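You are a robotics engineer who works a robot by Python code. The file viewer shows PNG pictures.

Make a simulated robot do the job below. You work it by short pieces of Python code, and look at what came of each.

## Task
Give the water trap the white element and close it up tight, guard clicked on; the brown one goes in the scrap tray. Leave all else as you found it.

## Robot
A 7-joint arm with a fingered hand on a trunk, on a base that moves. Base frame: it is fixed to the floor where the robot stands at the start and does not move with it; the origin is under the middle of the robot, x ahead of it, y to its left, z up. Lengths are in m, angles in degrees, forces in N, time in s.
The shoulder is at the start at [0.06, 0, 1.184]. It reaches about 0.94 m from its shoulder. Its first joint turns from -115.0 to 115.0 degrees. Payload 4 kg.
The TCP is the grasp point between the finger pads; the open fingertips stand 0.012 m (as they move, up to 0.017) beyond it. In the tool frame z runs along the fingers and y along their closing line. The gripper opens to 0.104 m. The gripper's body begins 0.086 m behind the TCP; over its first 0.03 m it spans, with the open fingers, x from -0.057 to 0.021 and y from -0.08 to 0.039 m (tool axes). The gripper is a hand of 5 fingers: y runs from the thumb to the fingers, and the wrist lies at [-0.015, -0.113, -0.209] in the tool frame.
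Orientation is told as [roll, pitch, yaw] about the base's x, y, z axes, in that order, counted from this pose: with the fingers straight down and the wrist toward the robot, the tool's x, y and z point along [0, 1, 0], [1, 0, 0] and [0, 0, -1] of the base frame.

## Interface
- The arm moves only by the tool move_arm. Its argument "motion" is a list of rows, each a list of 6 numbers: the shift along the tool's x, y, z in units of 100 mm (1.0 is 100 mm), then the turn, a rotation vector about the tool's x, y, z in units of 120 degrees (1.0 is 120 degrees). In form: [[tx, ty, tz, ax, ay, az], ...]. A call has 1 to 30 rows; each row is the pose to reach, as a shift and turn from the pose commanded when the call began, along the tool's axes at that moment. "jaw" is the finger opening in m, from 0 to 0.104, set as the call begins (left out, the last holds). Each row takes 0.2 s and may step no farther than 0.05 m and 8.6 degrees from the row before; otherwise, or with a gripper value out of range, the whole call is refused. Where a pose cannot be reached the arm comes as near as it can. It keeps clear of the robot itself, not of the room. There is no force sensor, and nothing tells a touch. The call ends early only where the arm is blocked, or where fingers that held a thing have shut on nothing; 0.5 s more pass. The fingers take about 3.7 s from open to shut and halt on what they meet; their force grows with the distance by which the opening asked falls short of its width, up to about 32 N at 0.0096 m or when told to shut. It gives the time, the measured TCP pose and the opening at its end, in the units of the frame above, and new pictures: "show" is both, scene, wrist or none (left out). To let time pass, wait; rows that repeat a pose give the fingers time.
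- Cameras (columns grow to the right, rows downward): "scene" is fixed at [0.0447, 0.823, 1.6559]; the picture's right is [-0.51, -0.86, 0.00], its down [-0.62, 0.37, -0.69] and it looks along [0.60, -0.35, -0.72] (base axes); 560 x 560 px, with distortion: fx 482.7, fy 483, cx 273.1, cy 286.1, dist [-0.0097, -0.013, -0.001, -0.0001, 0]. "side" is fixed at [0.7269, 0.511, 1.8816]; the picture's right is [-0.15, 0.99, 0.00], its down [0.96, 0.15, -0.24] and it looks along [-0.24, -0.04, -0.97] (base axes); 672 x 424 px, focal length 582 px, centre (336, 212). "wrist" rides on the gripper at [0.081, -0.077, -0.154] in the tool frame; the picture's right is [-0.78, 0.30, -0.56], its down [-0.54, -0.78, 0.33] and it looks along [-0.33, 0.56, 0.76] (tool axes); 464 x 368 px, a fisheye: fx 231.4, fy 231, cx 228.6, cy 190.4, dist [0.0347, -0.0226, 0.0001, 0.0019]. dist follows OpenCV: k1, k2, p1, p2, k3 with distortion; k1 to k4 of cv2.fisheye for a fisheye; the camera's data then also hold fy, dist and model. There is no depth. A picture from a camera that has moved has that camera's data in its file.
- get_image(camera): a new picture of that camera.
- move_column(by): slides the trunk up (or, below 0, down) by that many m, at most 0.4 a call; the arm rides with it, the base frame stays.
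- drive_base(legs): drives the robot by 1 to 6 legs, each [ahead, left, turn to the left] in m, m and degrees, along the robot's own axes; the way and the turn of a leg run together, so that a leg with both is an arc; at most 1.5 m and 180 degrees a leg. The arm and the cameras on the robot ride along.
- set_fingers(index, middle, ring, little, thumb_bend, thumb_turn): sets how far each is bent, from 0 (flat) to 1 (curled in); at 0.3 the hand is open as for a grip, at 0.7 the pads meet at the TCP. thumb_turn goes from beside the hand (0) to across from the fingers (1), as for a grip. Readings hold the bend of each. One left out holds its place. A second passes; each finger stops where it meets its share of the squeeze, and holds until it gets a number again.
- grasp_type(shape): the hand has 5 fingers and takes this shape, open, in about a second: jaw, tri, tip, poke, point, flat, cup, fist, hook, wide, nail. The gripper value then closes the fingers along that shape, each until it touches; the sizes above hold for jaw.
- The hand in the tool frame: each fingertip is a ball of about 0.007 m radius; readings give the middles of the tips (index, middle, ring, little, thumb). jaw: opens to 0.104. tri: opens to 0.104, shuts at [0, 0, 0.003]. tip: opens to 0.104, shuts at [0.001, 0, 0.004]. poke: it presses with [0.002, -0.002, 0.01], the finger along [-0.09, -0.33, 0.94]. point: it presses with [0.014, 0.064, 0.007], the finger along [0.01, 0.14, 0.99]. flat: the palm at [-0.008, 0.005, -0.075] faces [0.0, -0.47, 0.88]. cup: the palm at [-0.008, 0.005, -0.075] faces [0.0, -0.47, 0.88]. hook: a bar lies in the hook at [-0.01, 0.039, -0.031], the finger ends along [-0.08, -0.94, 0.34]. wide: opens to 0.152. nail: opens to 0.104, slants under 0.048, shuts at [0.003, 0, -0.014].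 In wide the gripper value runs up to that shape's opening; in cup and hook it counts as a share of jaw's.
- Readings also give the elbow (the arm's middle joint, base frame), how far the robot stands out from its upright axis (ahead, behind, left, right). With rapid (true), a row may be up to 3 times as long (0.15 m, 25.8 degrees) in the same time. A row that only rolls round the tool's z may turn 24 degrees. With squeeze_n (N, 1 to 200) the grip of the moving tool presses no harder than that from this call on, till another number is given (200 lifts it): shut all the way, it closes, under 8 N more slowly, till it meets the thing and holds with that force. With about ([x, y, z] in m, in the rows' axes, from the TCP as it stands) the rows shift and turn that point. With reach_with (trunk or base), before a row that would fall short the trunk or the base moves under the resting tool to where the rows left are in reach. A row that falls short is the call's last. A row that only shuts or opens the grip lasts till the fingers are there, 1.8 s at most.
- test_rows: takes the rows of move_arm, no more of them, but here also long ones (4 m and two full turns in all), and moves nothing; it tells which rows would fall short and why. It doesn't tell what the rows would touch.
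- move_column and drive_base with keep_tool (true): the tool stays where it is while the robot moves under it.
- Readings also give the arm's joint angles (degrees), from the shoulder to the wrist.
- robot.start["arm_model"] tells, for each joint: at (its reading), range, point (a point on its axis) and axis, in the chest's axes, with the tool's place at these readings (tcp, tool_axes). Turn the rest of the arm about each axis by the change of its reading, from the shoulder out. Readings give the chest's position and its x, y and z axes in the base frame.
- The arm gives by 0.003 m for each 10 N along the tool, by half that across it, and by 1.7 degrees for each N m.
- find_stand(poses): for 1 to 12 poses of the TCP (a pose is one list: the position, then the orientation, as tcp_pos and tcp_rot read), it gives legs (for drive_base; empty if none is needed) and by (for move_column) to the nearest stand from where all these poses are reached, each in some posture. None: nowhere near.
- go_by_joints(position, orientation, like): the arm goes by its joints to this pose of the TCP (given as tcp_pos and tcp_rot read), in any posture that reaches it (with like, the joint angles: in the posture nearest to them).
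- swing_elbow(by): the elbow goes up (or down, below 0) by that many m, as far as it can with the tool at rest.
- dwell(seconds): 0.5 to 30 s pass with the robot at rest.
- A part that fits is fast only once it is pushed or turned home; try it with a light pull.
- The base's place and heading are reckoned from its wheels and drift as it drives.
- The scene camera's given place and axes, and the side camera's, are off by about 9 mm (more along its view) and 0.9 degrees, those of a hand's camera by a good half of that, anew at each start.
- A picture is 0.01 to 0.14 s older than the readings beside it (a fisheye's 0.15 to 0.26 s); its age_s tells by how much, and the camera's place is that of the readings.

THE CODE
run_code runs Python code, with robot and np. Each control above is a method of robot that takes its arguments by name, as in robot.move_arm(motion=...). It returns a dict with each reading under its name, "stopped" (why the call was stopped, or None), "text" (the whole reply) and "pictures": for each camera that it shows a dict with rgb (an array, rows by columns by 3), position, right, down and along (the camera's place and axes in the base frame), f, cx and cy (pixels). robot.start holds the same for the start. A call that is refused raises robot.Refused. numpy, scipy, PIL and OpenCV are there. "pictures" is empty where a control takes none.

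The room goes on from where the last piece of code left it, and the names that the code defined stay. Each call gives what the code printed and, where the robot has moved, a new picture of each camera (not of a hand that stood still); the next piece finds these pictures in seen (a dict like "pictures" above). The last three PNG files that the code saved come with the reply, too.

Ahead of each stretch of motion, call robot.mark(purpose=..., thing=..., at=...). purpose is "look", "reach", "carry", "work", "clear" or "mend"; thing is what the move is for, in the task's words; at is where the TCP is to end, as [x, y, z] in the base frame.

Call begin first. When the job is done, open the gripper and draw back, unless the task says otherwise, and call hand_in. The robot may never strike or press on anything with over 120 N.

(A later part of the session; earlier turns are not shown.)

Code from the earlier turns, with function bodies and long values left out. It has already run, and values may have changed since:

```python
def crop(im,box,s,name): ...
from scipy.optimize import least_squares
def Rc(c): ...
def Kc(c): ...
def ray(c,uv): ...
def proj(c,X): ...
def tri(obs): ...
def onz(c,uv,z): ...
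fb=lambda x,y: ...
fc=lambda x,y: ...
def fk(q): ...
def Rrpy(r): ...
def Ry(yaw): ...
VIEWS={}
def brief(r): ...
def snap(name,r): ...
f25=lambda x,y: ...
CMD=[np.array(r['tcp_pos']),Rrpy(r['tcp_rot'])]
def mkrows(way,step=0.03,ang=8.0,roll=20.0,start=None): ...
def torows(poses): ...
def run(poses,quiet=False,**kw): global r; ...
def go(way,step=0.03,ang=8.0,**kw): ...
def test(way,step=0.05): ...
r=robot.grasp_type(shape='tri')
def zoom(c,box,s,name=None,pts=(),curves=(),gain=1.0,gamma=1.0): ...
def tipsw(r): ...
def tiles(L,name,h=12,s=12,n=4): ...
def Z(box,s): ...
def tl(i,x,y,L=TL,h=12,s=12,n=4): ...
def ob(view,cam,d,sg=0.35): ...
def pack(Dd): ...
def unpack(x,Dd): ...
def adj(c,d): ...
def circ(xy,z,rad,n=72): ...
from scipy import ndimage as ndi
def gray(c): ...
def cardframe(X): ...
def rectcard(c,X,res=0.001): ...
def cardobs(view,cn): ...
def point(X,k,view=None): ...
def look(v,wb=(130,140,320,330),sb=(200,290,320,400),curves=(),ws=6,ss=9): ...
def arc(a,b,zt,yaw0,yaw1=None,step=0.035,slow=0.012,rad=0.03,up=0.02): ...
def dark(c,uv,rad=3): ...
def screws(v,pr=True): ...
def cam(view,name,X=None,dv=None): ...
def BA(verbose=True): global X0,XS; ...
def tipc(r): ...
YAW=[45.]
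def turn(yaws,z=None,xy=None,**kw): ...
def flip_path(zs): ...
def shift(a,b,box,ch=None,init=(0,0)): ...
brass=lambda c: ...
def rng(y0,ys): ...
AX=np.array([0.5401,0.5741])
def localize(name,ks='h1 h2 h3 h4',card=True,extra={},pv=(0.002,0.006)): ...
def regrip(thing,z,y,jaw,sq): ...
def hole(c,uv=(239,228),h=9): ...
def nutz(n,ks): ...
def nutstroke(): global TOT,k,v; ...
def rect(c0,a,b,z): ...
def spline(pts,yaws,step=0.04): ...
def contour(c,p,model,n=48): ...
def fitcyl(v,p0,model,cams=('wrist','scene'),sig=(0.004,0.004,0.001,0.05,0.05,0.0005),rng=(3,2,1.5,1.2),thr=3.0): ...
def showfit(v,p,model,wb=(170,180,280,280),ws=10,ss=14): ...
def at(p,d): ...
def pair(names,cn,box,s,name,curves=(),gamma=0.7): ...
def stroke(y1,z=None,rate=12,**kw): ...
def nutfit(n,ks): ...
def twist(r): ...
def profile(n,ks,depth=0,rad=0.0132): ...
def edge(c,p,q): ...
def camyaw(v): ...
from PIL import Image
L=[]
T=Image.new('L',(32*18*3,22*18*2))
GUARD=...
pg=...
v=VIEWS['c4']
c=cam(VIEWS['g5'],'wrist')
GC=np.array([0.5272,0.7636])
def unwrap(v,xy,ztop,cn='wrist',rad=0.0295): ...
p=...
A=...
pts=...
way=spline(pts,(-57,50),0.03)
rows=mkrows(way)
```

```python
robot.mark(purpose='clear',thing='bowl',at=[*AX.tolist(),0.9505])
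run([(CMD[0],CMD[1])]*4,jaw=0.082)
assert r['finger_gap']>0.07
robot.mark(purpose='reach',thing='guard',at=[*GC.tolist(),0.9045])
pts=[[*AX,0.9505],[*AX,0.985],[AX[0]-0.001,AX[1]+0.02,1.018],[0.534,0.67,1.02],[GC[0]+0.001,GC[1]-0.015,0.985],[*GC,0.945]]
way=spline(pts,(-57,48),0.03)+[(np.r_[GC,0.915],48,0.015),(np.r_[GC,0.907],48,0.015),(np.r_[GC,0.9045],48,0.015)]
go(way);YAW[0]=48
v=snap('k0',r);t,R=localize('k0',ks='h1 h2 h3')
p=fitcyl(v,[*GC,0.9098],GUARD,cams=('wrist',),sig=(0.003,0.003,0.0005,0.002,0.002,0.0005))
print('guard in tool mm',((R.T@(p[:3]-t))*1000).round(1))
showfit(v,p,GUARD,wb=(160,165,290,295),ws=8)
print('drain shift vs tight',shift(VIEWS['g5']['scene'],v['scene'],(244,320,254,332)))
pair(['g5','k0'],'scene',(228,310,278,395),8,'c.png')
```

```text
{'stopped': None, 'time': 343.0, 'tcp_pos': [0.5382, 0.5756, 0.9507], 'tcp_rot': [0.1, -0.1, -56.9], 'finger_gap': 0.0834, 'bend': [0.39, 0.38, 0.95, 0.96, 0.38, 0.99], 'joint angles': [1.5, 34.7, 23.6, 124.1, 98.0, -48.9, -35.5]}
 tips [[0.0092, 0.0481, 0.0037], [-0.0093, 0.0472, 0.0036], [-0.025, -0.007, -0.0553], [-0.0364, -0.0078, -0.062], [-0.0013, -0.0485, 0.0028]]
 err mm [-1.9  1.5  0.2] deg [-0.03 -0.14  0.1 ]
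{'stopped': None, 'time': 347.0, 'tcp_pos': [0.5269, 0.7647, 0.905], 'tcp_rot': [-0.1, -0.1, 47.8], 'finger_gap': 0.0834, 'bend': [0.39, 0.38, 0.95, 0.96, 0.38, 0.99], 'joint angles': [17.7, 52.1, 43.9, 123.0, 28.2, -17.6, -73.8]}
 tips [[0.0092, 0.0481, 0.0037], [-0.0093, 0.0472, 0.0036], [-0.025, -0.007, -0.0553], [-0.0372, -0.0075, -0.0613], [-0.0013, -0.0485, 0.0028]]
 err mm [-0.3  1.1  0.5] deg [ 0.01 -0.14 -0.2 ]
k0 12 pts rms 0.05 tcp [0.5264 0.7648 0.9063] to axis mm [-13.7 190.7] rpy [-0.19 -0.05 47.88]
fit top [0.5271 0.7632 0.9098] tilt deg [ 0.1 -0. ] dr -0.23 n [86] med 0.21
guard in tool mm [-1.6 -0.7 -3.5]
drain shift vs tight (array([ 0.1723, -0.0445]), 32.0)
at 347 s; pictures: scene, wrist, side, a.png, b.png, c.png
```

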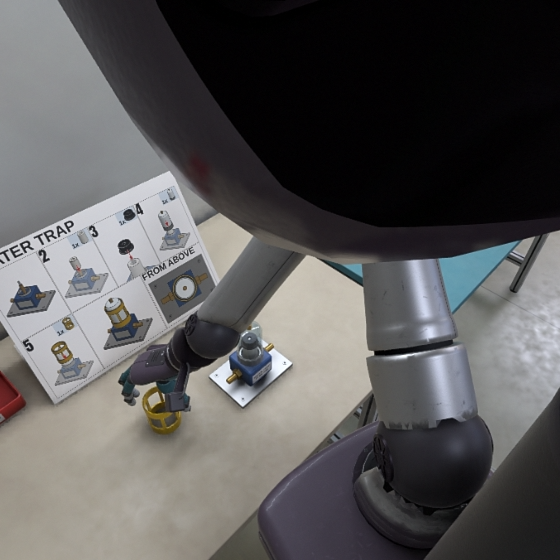

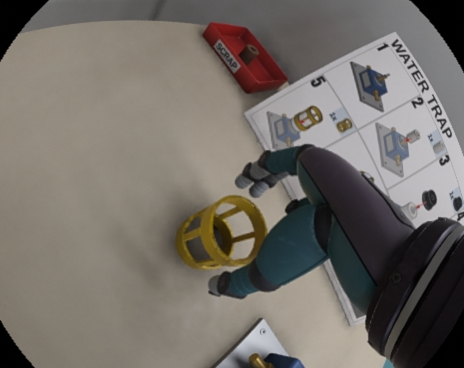

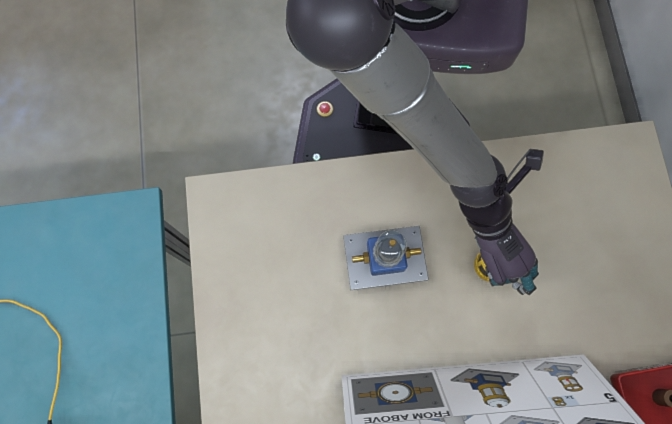

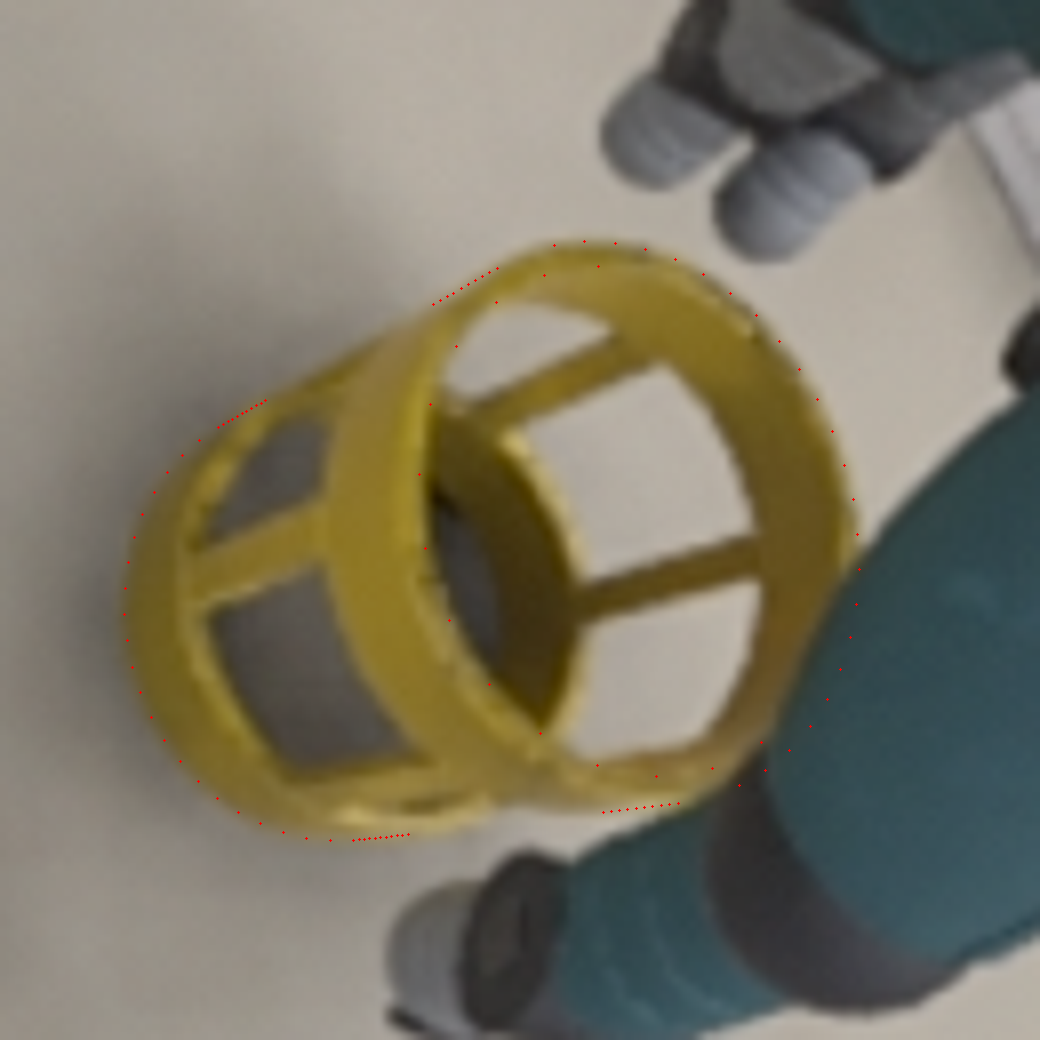

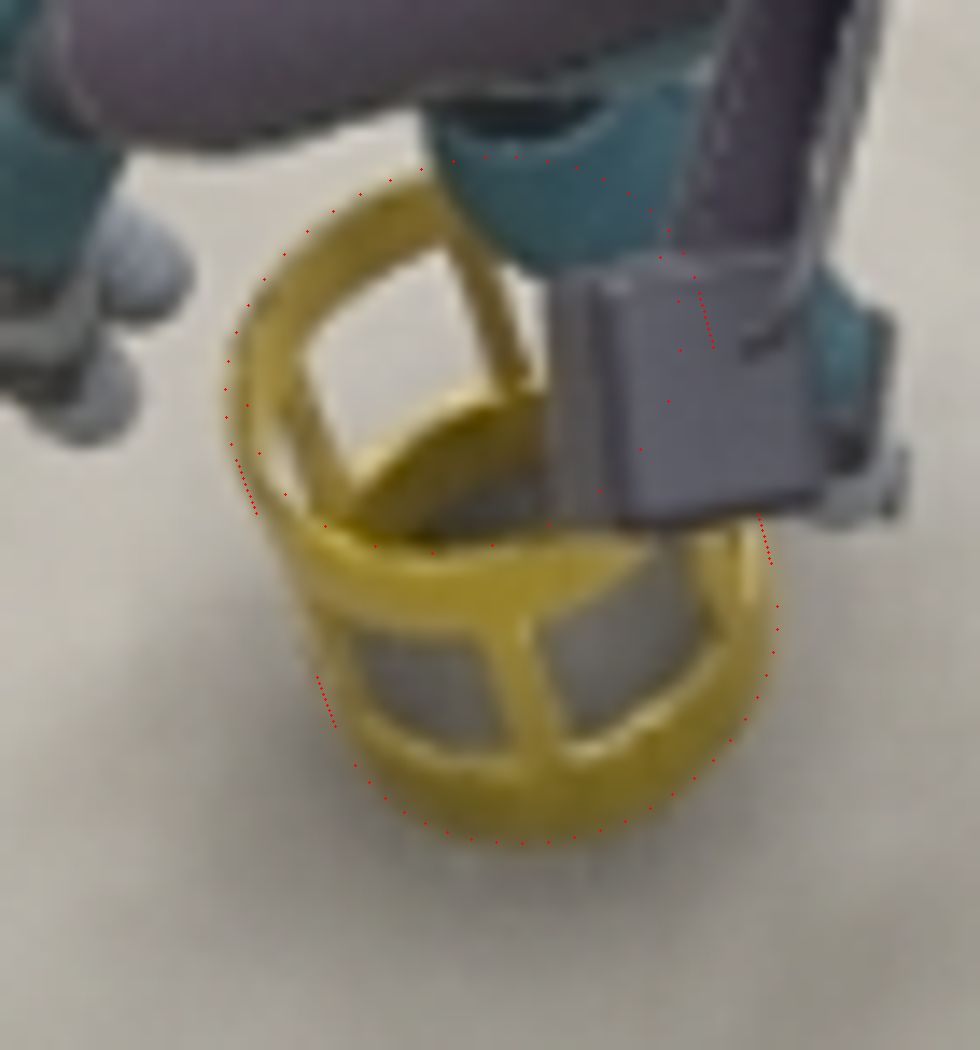

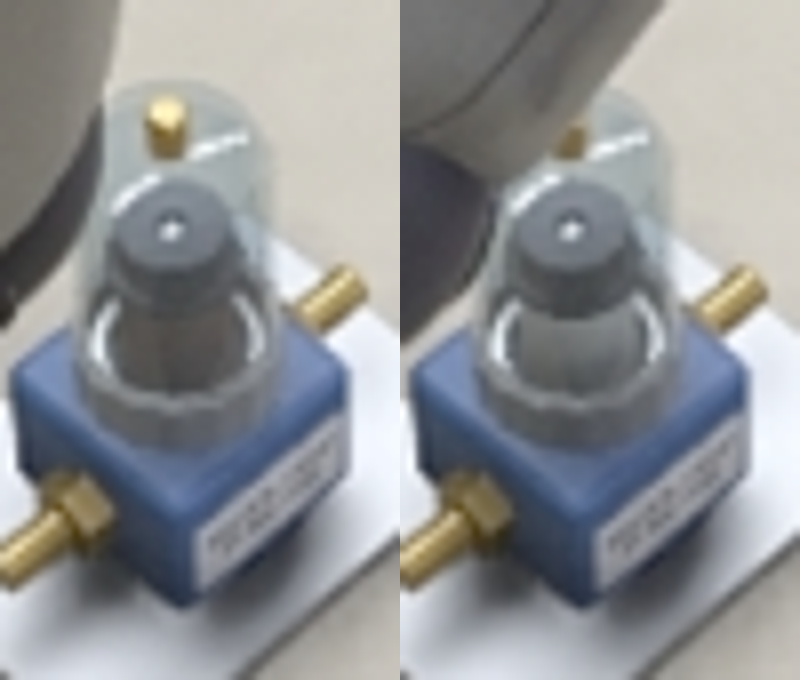

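```python
pk=np.r_[GC+[0.0004,-0.001],0.9035]
run([(pk,Ry(48))]*5,jaw=0.0,squeeze_n=15)
v=snap('k1',r);t,R=localize('k1',ks='h1 h2 h3')
p=fitcyl(v,[*GC,0.9098],GUARD,cams=('wrist',),sig=(0.003,0.003,0.0005,0.02,0.02,0.0003))
gt=R.T@(p[:3]-t);gb=R.T@(at(p,0.070)-t)
print('guard top in tool mm',(gt*1000).round(1),'bottom',(gb*1000).round(1))
showfit(v,p,GUARD,wb=(160,165,290,295),ws=8)
```

```text
{'stopped': None, 'time': 348.5, 'tcp_pos': [0.5278, 0.7654, 0.9032], 'tcp_rot': [-0.2, -0.1, 47.7], 'finger_gap': 0.0548, 'bend': [0.51, 0.52, 0.95, 0.96, 0.46, 1.0], 'joint angles': [17.7, 52.4, 43.8, 122.9, 27.9, -17.6, -73.9]}
 tips [[0.0095, 0.0315, 0.0042], [-0.0091, 0.0308, 0.0035], [-0.025, -0.007, -0.0553], [-0.0372, -0.0075, -0.0613], [-0.0002, -0.0392, 0.003]]
 err mm [ 0.2  2.8 -0.3] deg [-0.06 -0.22 -0.3 ]
k1 12 pts rms 0.05 tcp [0.5272 0.7643 0.9032] to axis mm [-12.9 190.2] rpy [-0.18  0.02 47.82]
fit top [0.5239 0.7645 0.9144] tilt deg [2. 1.] dr -2.45 n [89] med 0.28
guard top in tool mm [  2.5  -2.1 -11.3] bottom [ 3.7 -4.6 58.7]
at 348 s; pictures: scene, wrist, side, a.png, b.png
```

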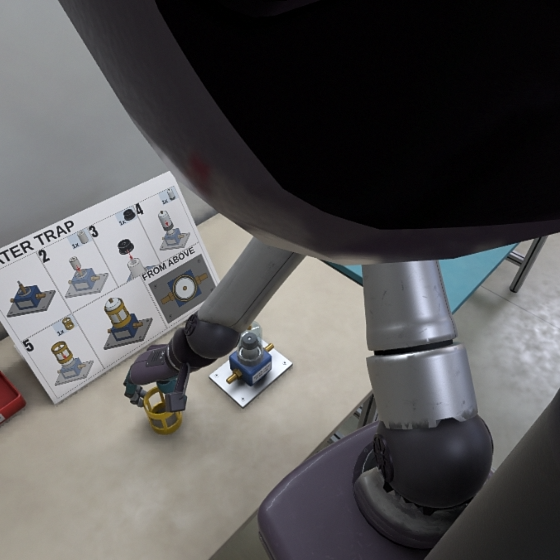

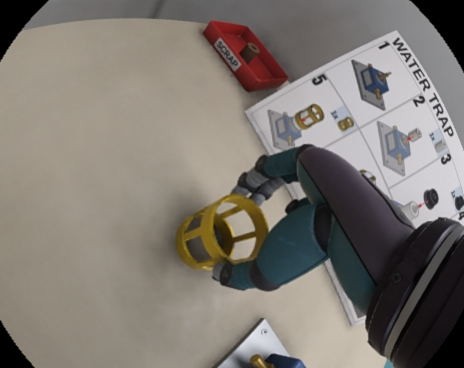

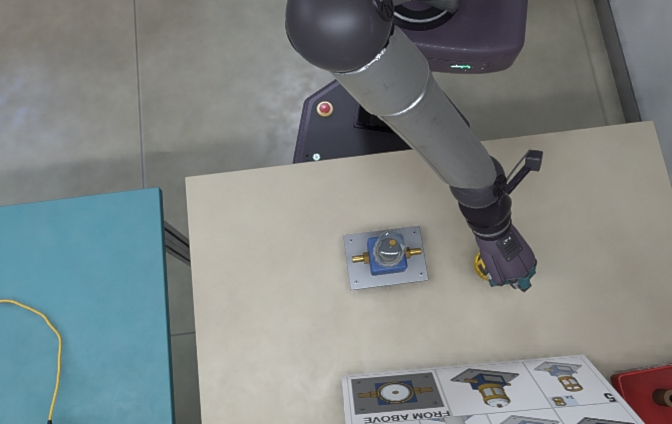

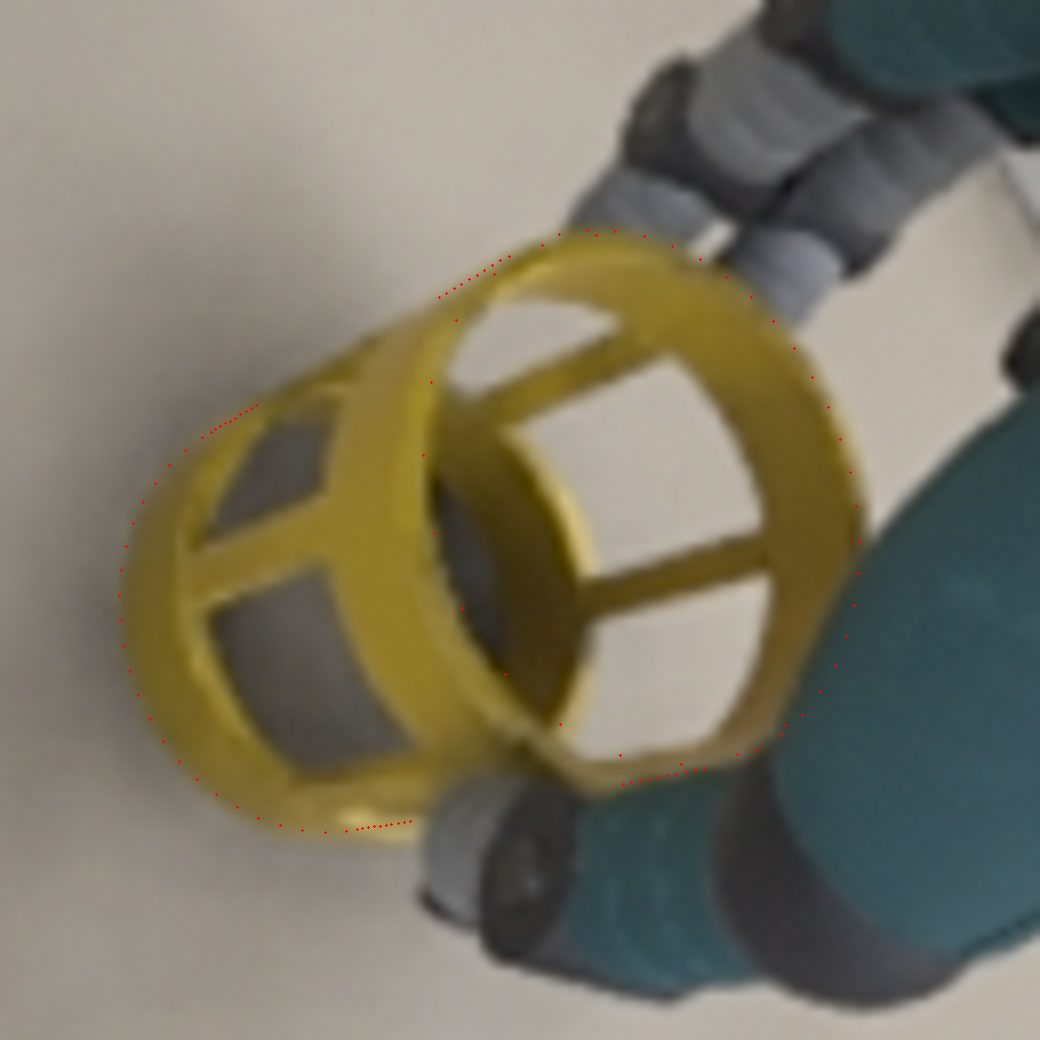

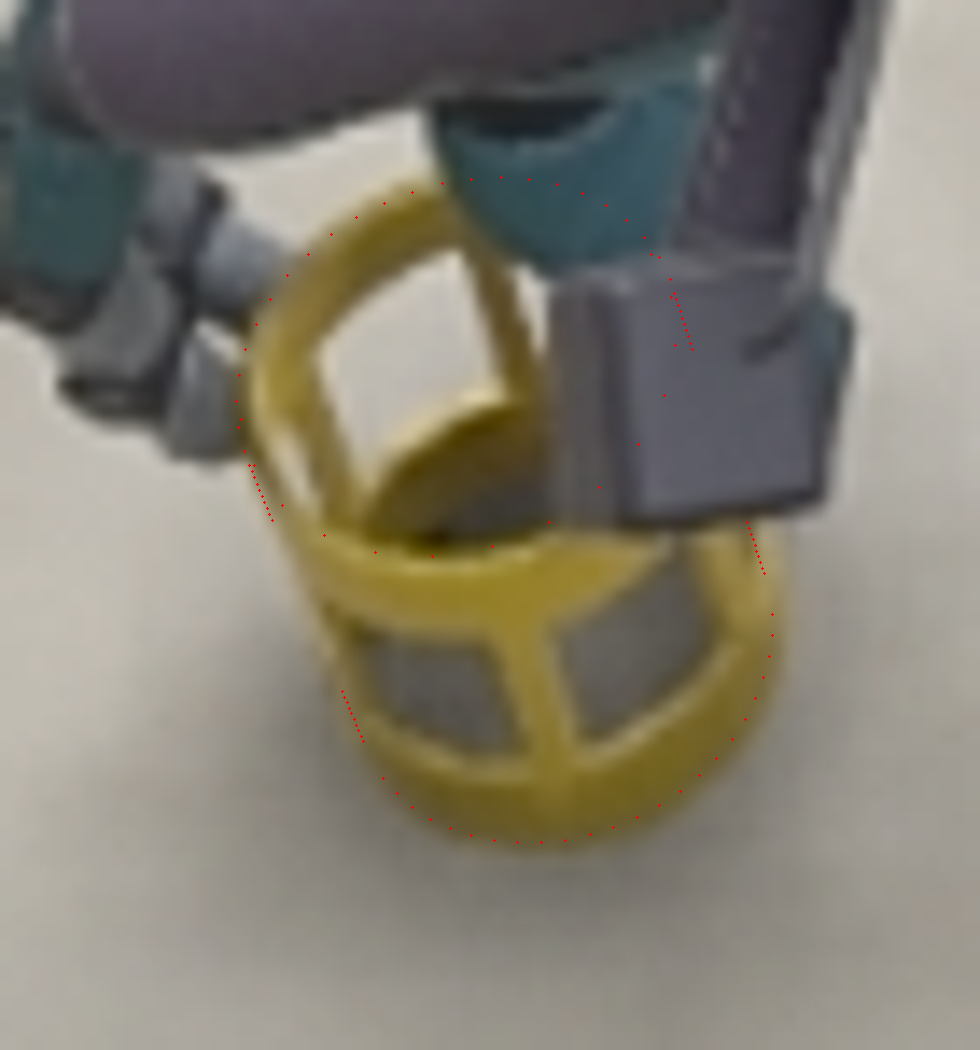

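```python
def yel(c):
    a=ndi.gaussian_filter(c['rgb'].astype(float),(0.5,0.5,0));return (a[...,0]+a[...,1])/2-a[...,2]*1.12
THUMB=np.array([[212,262],[232,257],[250,254],[258,238],[266,226],[290,205],[330,205],[330,320],[200,320],[205,275]])
from matplotlib.path import Path as MPath
```

```text
Traceback (most recent call last):
  File "code90", line 4, in <module>
    from matplotlib.path import Path as MPath
ModuleNotFoundError: No module named 'matplotlib'
at 348 s; pictures: none, as the robot has not moved
```

```python
import cv2
def yel(c):
    a=ndi.gaussian_filter(c['rgb'].astype(float),(0.5,0.5,0));return (a[...,0]+a[...,1])/2-a[...,2]*1.12
THUMB=np.array([[210,262],[232,257],[250,254],[258,238],[266,226],[290,205],[330,205],[330,320],[200,320],[205,275]],np.int32)
MK=np.zeros((368,464),np.uint8);cv2.fillPoly(MK,[THUMB],1)
GM=[('far',0,0.0298),('near',0.070,0.0298),('side',0.001,0.014,0.0298),('side',0.056,0.069,0.0298)]
def fitguard(v,p0,cams=('wrist','scene'),sig=(0.004,0.004,0.001,0.03,0.03,0.0001),rng=(4,3,2,1.5),thr=6,model=GM):
    p0=np.r_[p0,np.zeros(6-len(p0))];p=p0.copy();cs=[cam(v,n) for n in cams];ims=[yel(c) for c in cs]
    for rr in rng:
        T=[]
        for cn,c,im in zip(cams,cs,ims):
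            u,nn=contour(c,p,model);mid=proj(c,at(p,0.035)[None])[0];nn=nn*np.sign(((u-mid)*nn).sum(1))[:,None]
            o=np.arange(-rr,rr+.01,0.1);Q=u[:,None]+nn[:,None]*o[None,:,None]
            g=-np.gradient(ndi.map_coordinates(im,[Q[...,1],Q[...,0]],order=3),0.1,axis=1)
            j=g.argmax(1);ok=(j>0)&(j<len(o)-1)&(g.max(1)>thr)
            if cn=='wrist': ok&=MK[u[:,1].round().astype(int).clip(0,367),u[:,0].round().astype(int).clip(0,463)]==0
            T.append((Q[np.arange(len(u)),j],nn,ok))
        def res(q):
            d=np.concatenate([(((contour(c,q,model)[0]-m)*nn).sum(1))[ok]/0.5 for c,(m,nn,ok) in zip(cs,T)])
            return np.r_[np.sign(d)*np.sqrt(2*(np.sqrt(1+d*d)-1)),(q-p0)/sig]
        s=least_squares(res,p,x_scale=np.array(sig));p=s.x
    print('guard top',p[:3],'bottom',at(p,0.07),'tilt',np.degrees(p[3:5]).round(1),'dr',round(p[5]*1000,2),'n',[int(t[2].sum()) for t in T],'med',round(float(np.median(np.abs(s.fun[:-6]))*0.5),2))
    return p
for n in ['c4','g5','k0','k1']:
    print(n,end=' ');p=fitguard(VIEWS[n],[*GC,0.9098])
t,R=VIEWS['k1']['T'];gt=R.T@(p[:3]-t);gb=R.T@(at(p,0.070)-t)
print('guard top in tool mm',(gt*1000).round(1),'bottom',(gb*1000).round(1))
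showfit(VIEWS['k1'],p,GM,wb=(160,165,290,295),ws=8)
for n in ['g0','g1']:
    print(n,end=' ');fitguard(VIEWS[n],[*AX,0.9645])
print('scene only',end=' ');fitguard(VIEWS['start'],[*AX,0.9645],cams=('scene',),sig=(0.0003,0.0003,0.002,0.001,0.001,0.0001))
```

```text
c4 guard top [0.527  0.7633 0.9107] bottom [0.5267 0.7631 0.8407] tilt [0.2 0.2] dr -0.07 n [88, 88] med 0.2
g5 guard top [0.5267 0.7632 0.9105] bottom [0.5268 0.7633 0.8405] tilt [-0.1 -0.1] dr -0.05 n [67, 69] med 0.2
k0 guard top [0.5273 0.7631 0.9096] bottom [0.527  0.7631 0.8396] tilt [0.2 0. ] dr -0.06 n [59, 67] med 0.19
k1 guard top [0.5253 0.7624 0.9112] bottom [0.5256 0.7624 0.8412] tilt [-0.2 -0. ] dr -0.1 n [60, 67] med 0.2
guard top in tool mm [ 0.1 -2.7 -8. ] bottom [ 0.1 -2.4 62. ]
g0 guard top [0.5402 0.5739 0.9661] bottom [0.54   0.5741 0.8961] tilt [ 0.2 -0.2] dr -0.03 n [55, 86] med 0.1
g1 guard top [0.5404 0.5741 0.9663] bottom [0.5399 0.574  0.8963] tilt [0.4 0. ] dr -0.01 n [59, 85] med 0.19
scene only guard top [0.54   0.5739 0.9667] bottom [0.54   0.5739 0.8967] tilt [0. 0.] dr 0.16 n [88] med 0.2
at 348 s; pictures: a.png, b.png
```

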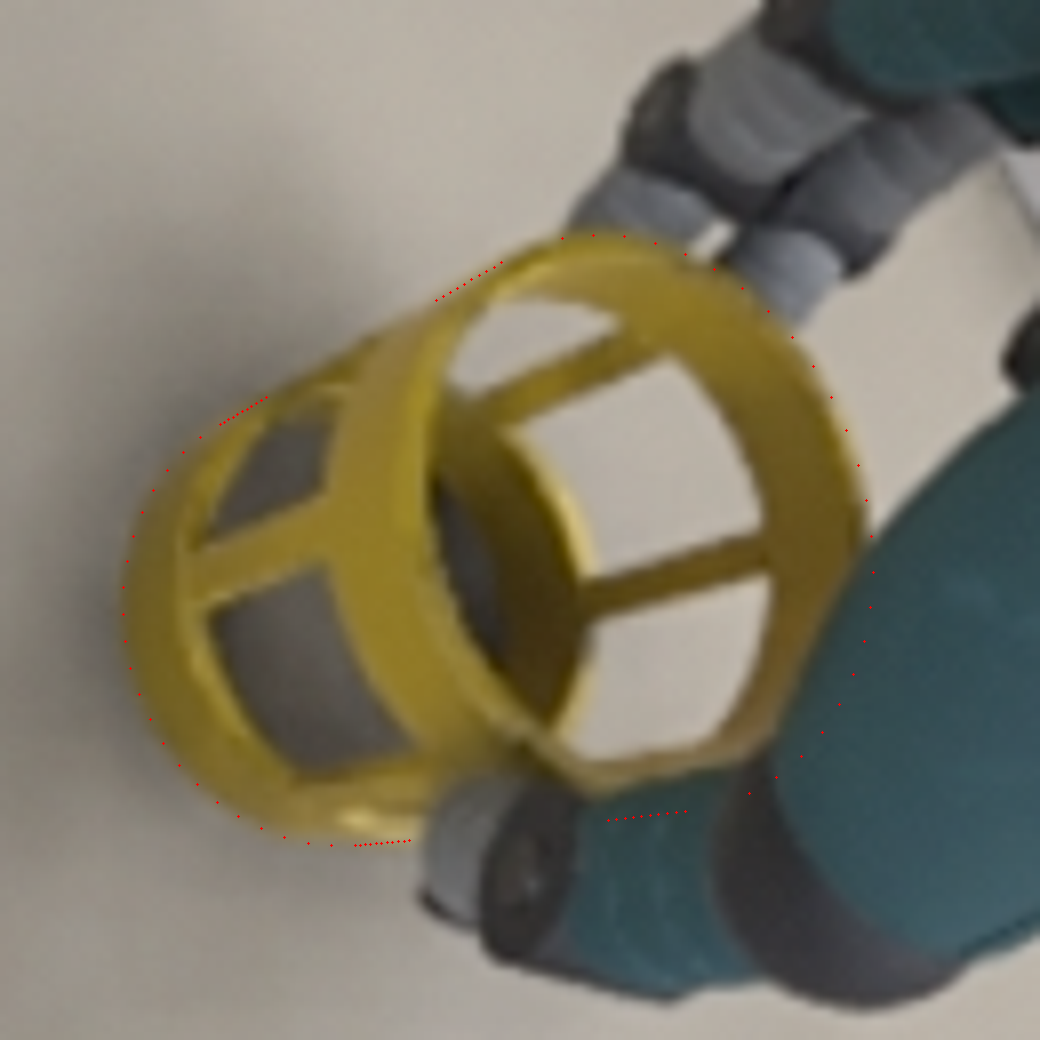

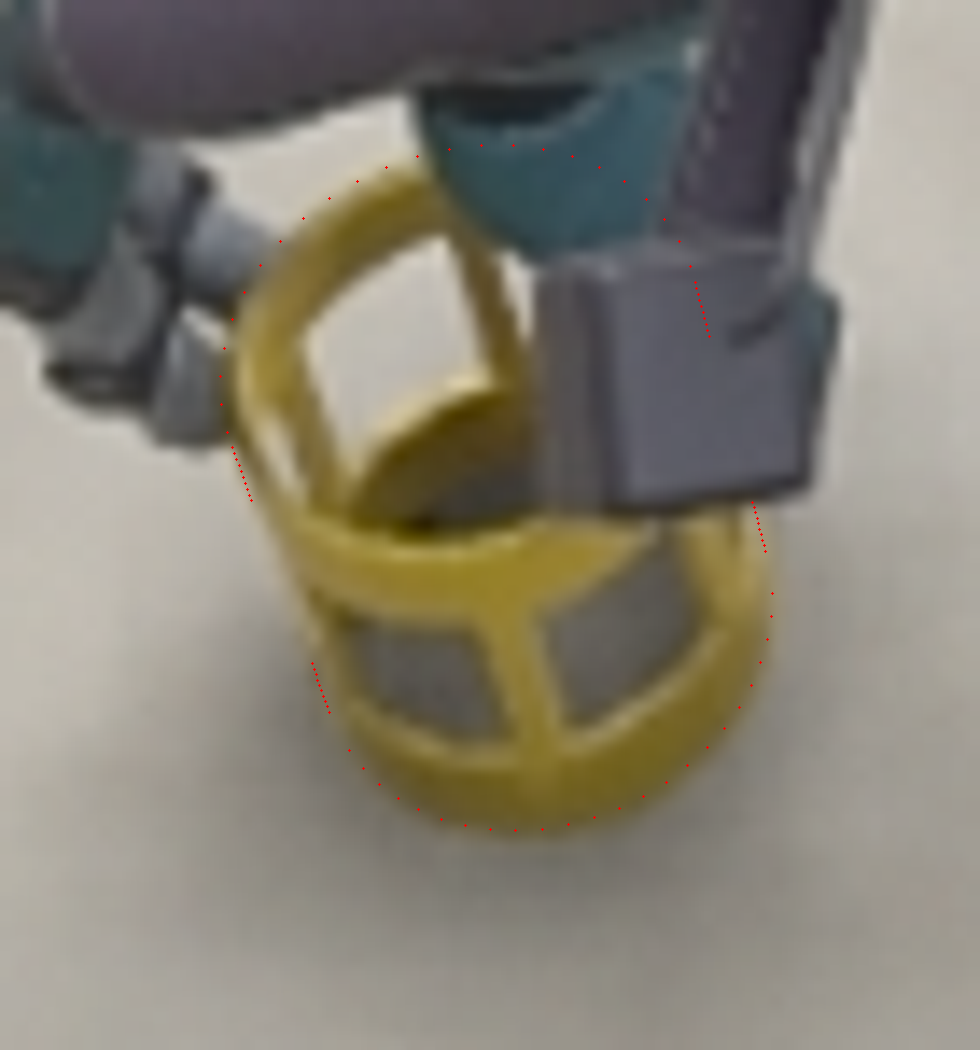

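```python
xy=AX+[0.0015,0.001]
robot.mark(purpose='carry',thing='guard over the bowl',at=[*xy.tolist(),0.959])
a=CMD[0].copy()
pts=[[a[0],a[1],0.915],[a[0],a[1],0.95],[0.529,0.738,1.03],[0.534,0.668,1.078],[0.5405,0.592,1.079],[*xy,1.06]]
way=[([a[0],a[1],0.915],48,0.012)]+spline(pts,(48,50),0.028)+[(np.r_[xy,1.052],50),(np.r_[xy,1.05],50)]
for w in way:print(np.round(w[0],4))
go(way);YAW[0]=50
v=snap('k2',r);t,R=localize('k2',ks='h1 h2 h3')
p=fitguard(v,t+R@gt)
gt=R.T@(p[:3]-t);gb=R.T@(at(p,0.070)-t)
print('guard top in tool mm',(gt*1000).round(1),'bottom',(gb*1000).round(1),'to axis top',((p[:2]-AX)*1000).round(1),'bottom',((at(p,0.07)[:2]-AX)*1000).round(1))
showfit(v,p,GM,wb=(160,165,290,295),ws=8)
```

```text
[0.5276 0.7626 0.915 ]
[0.5276 0.7626 0.9408]
[0.5277 0.7613 0.9666]
[0.528  0.7552 0.9917]
[0.5285 0.7457 1.0157]
[0.5293 0.7325 1.0378]
[0.5306 0.7145 1.0562]
[0.5321 0.6932 1.0706]
[0.5339 0.6687 1.078 ]
[0.5361 0.643  1.0785]
[0.5384 0.6172 1.0789]
[0.5405 0.5915 1.079 ]
[0.5416 0.5751 1.06  ]
[0.5416 0.5751 1.052 ]
[0.5416 0.5751 1.05  ]
{'stopped': None, 'time': 351.8, 'tcp_pos': [0.5425, 0.5738, 1.0498], 'tcp_rot': [0.2, -0.1, 49.7], 'finger_gap': 0.0495, 'bend': [0.52, 0.53, 1.0, 1.0, 0.51, 1.0], 'joint angles': [48.0, 21.3, 40.1, 120.9, 39.8, 30.5, -95.3]}
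 tips [[0.0088, 0.0309, 0.0038], [-0.0085, 0.0301, 0.0036], [-0.0243, -0.0049, -0.0651], [-0.0365, -0.0065, -0.0714], [-0.0005, -0.0363, 0.0027]]
 err mm [ 0.9 -1.3 -0.2] deg [ 0.21  0.09 -0.3 ]
k2 19 pts rms 0.1 tcp [0.5428 0.5748 1.0526] to axis mm [2.7 0.7] rpy [ 0.22 -0.2  49.86]
guard top [0.5425 0.5742 1.0582] bottom [0.5418 0.5738 0.9882] tilt [0.6 0.3] dr -0.12 n [57, 84] med 0.25
guard top in tool mm [-0.1 -0.7 -5.6] bottom [-0.1 -1.6 64.4] to axis top [2.4 0.1] bottom [ 1.7 -0.3]
at 352 s; pictures: scene, wrist, side, a.png, b.png
```

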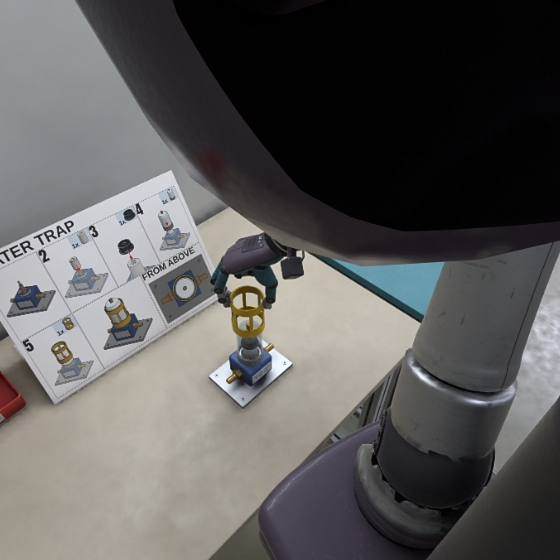

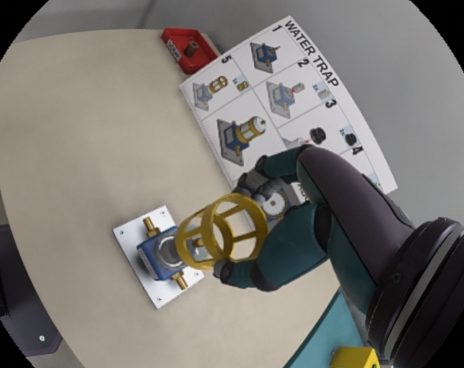

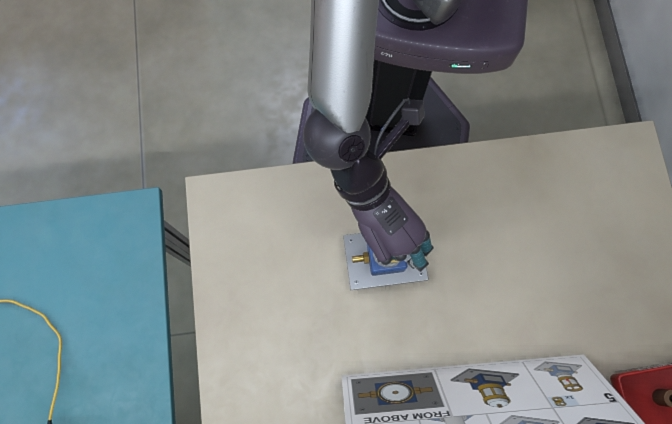

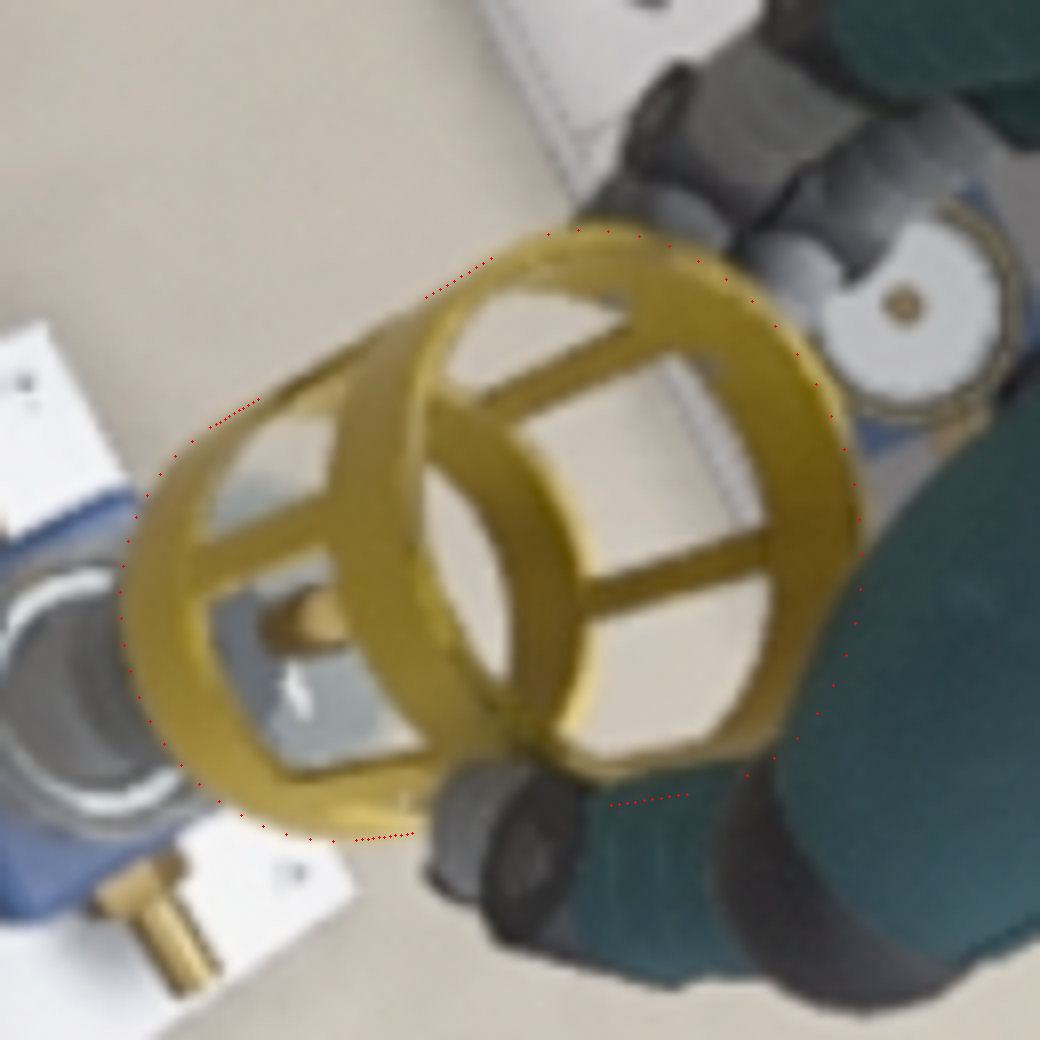

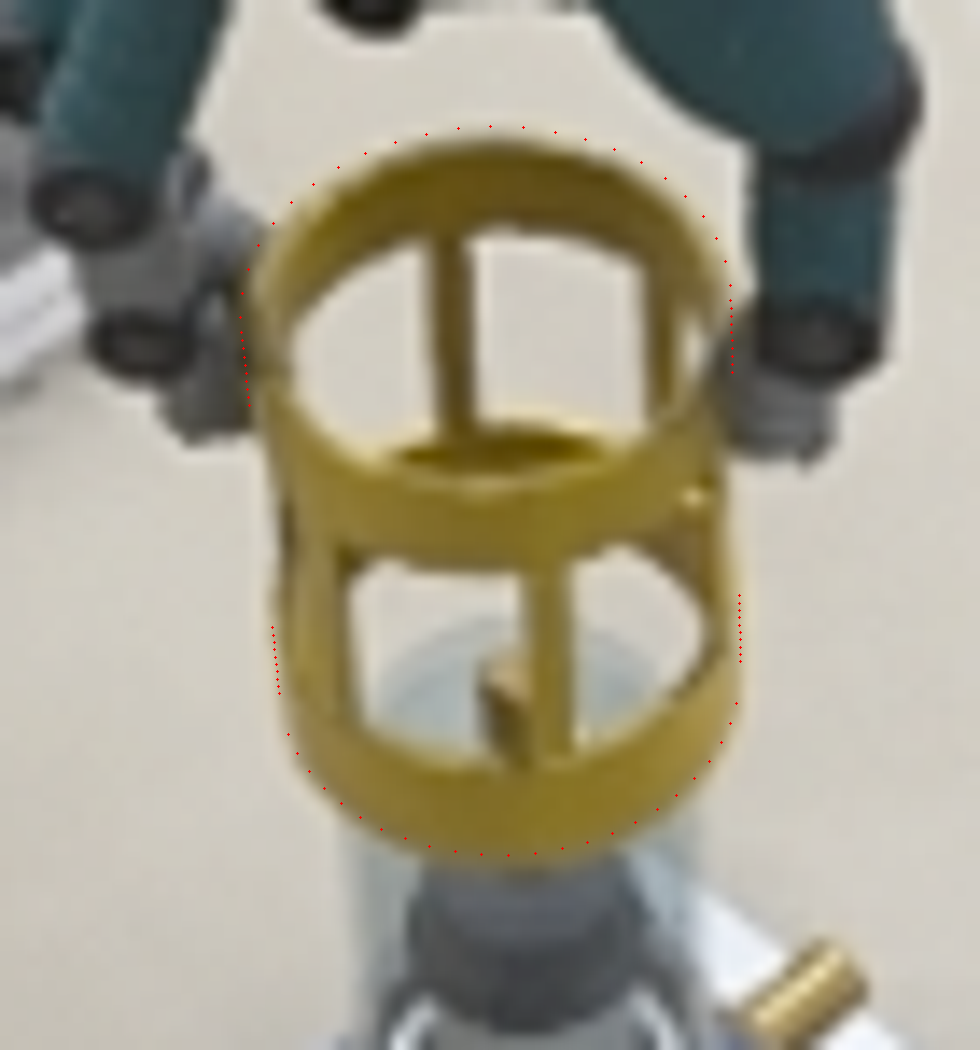

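```python
xy=AX+[0.0005,0.001]
run([(np.r_[xy,z],Ry(50)) for z in (1.044,1.035,1.025,1.014,1.002,0.991,0.983,0.978,0.976,0.9755)])
v=snap('k3',r);t,R=localize('k3',ks='h1 h2 h3')
p=fitguard(v,t+R@gt)
gt=R.T@(p[:3]-t);gb=R.T@(at(p,0.070)-t)
print('guard top in tool mm',(gt*1000).round(1),'bottom',(gb*1000).round(1),'to axis top',((p[:2]-AX)*1000).round(1),'bottom',((at(p,0.07)[:2]-AX)*1000).round(1))
showfit(v,p,GM,wb=(160,165,290,295),ws=8)
```

```text
{'stopped': None, 'time': 354.1, 'tcp_pos': [0.5396, 0.5754, 0.9747], 'tcp_rot': [0.2, -0.1, 49.7], 'finger_gap': 0.049, 'bend': [0.52, 0.53, 1.0, 1.0, 0.51, 1.0], 'joint angles': [48.6, 35.7, 41.6, 122.9, 40.6, 16.9, -104.5]}
 tips [[0.0084, 0.0307, 0.0038], [-0.0085, 0.0301, 0.0036], [-0.0243, -0.0049, -0.0651], [-0.0365, -0.0065, -0.0714], [-0.0005, -0.0363, 0.0027]]
 err mm [-1.   0.3 -0.8] deg [ 0.21  0.09 -0.3 ]
k3 22 pts rms 0.05 tcp [0.5413 0.5754 0.9772] to axis mm [1.2 1.3] rpy [ 0.23 -0.04 49.82]
guard top [0.5398 0.5741 0.9841] bottom [0.5394 0.5741 0.9141] tilt [0.3 0. ] dr -0.03 n [60, 81] med 0.29
guard top in tool mm [ 0.4 -2.  -6.9] bottom [ 0.4 -2.3 63.1] to axis top [-0.3  0. ] bottom [-0.7 -0. ]
at 354 s; pictures: scene, wrist, side, a.png, b.png
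```

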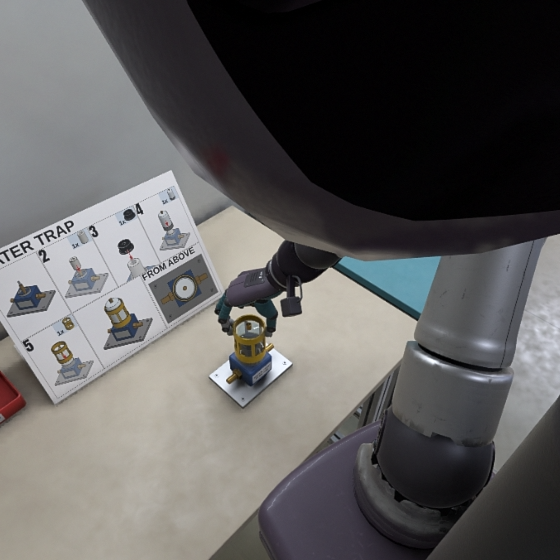

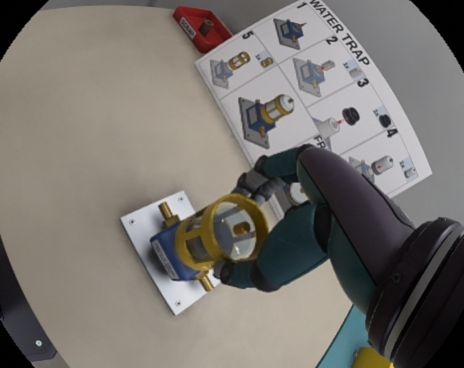

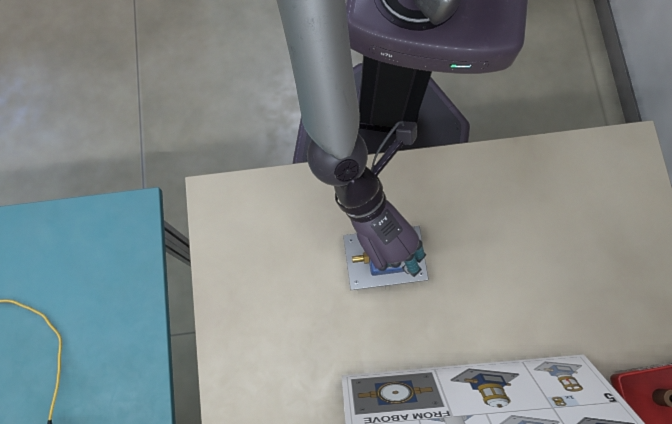

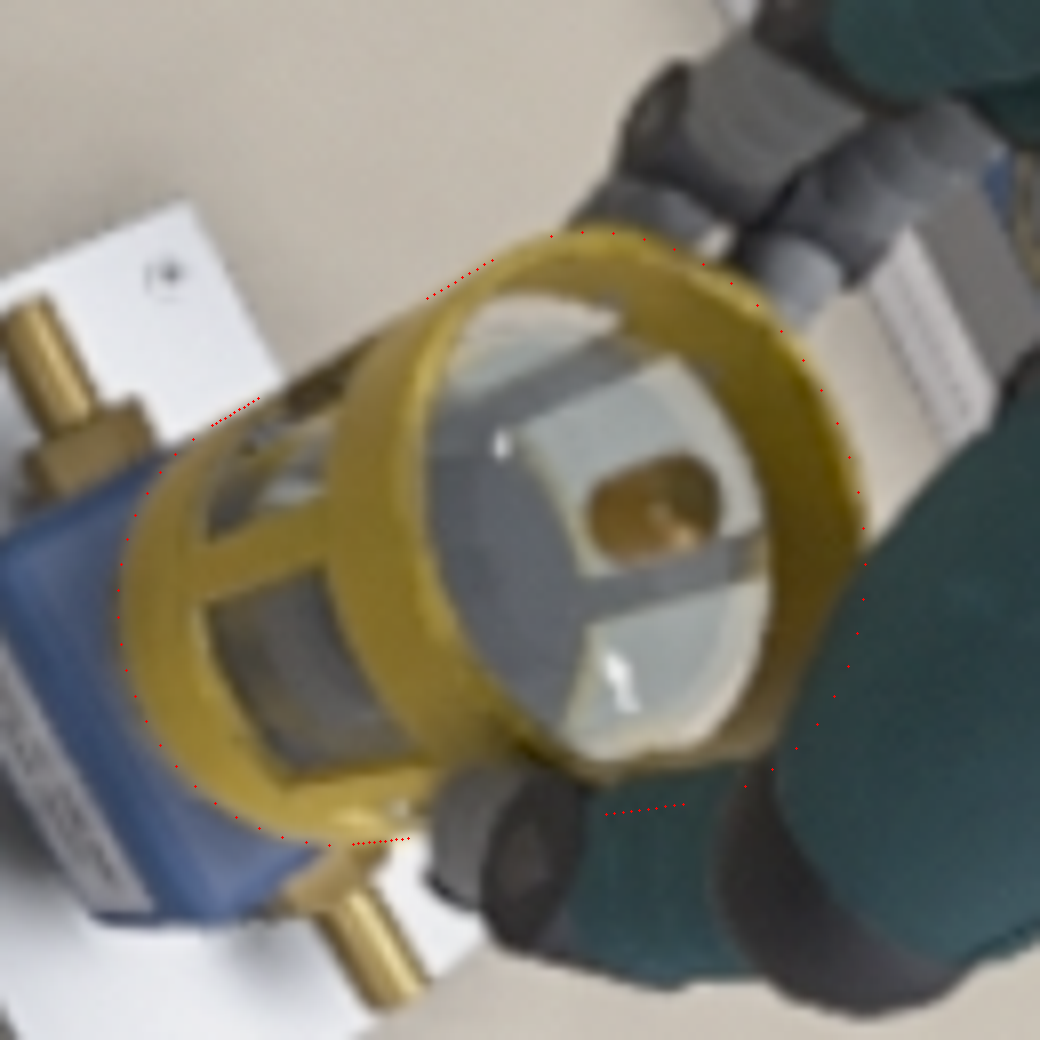

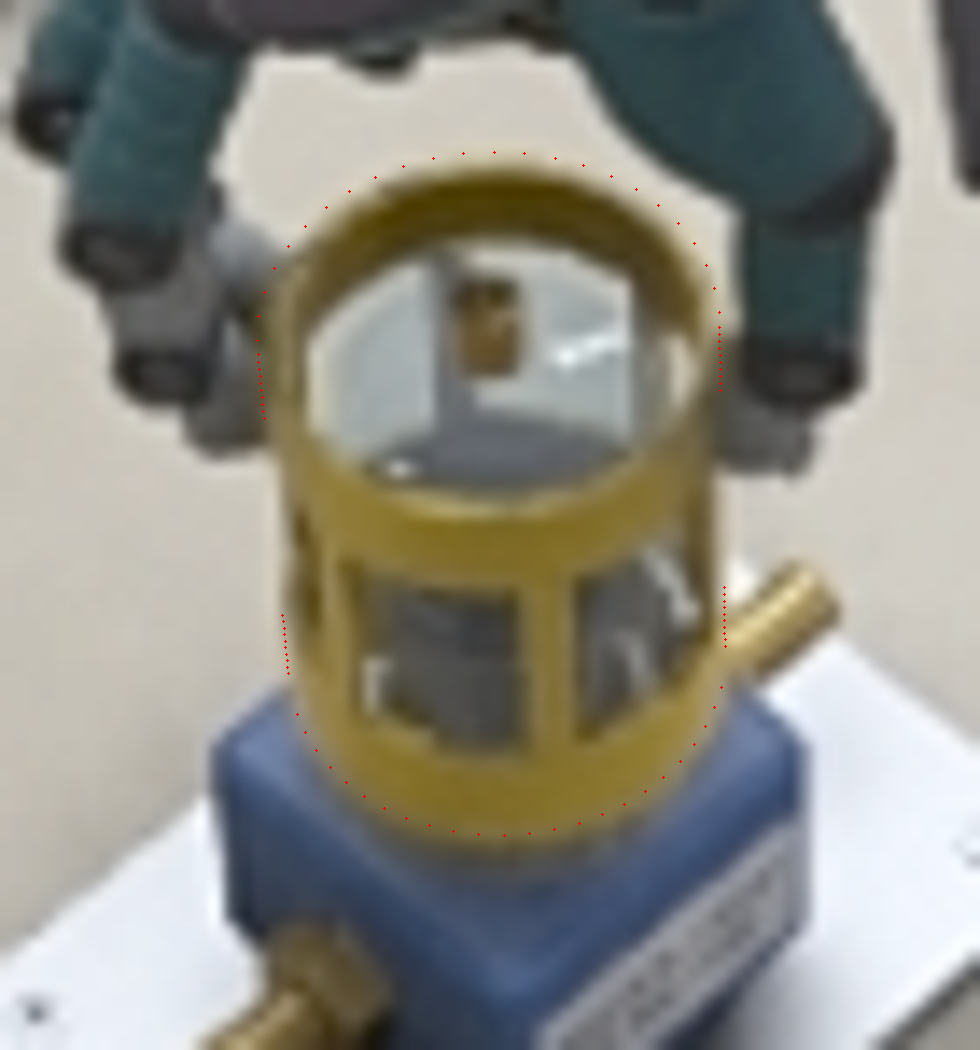

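```python
xy=AX+[0.0008,0.001]
robot.mark(purpose='work',thing='guard (press it home to click)',at=[*xy.tolist(),0.954])
run([(np.r_[xy,z],Ry(50)) for z in (0.973,0.970,0.967,0.9645,0.962,0.960,0.958,0.956,0.9545,0.954)],squeeze_n=20)
def gcheck(n):
    global v,p,gt,t,R
    v=snap(n,r);t,R=localize(n,ks='h1 h2 h3')
    p=fitguard(v,[*AX,0.967],sig=(0.002,0.002,0.004,0.03,0.03,0.0001))
    gt=R.T@(p[:3]-t);gb=R.T@(at(p,0.070)-t)
    print('guard top in tool mm',(gt*1000).round(1),'bottom',(gb*1000).round(1),'to axis top',((p[:2]-AX)*1000).round(1),'bottom',((at(p,0.07)[:2]-AX)*1000).round(1))
    print('scene shift vs seated',shift(VIEWS['g1']['scene'],v['scene'],(238,346,264,372)))
gcheck('k4')
pair(['g1','k4'],'scene',(220,310,285,395),10,'c.png')
pair(['g1','k4'],'wrist',(140,165,290,295),6,'d.png')
```

```text
{'stopped': None, 'time': 356.5, 'tcp_pos': [0.5419, 0.5749, 0.9574], 'tcp_rot': [0.0, 0.0, 50.0], 'finger_gap': 0.0474, 'bend': [0.52, 0.53, 1.0, 1.0, 0.53, 1.0], 'joint angles': [48.7, 40.0, 41.8, 122.5, 39.8, 13.8, -106.4]}
 tips [[0.0084, 0.0307, 0.0038], [-0.0085, 0.0301, 0.0036], [-0.0243, -0.0049, -0.0651], [-0.0365, -0.0065, -0.0714], [-0.0005, -0.0363, 0.0027]]
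 err mm [ 1.  -0.2  3.4] deg [0. 0. 0.]
k4 24 pts rms 0.08 tcp [0.5417 0.5756 0.9573] to axis mm [1.6 1.5] rpy [ 0.   -0.08 49.73]
guard top [0.5402 0.5742 0.9666] bottom [0.5396 0.5743 0.8966] tilt [ 0.5 -0.1] dr -0.06 n [60, 83] med 0.19
guard top in tool mm [ 0.2 -2.  -9.3] bottom [ 0.7 -2.5 60.7] to axis top [0.1 0.1] bottom [-0.5  0.2]
scene shift vs seated (array([-0.0229,  0.2011]), 7.0)
at 357 s; pictures: scene, wrist, side, c.png, d.png
```

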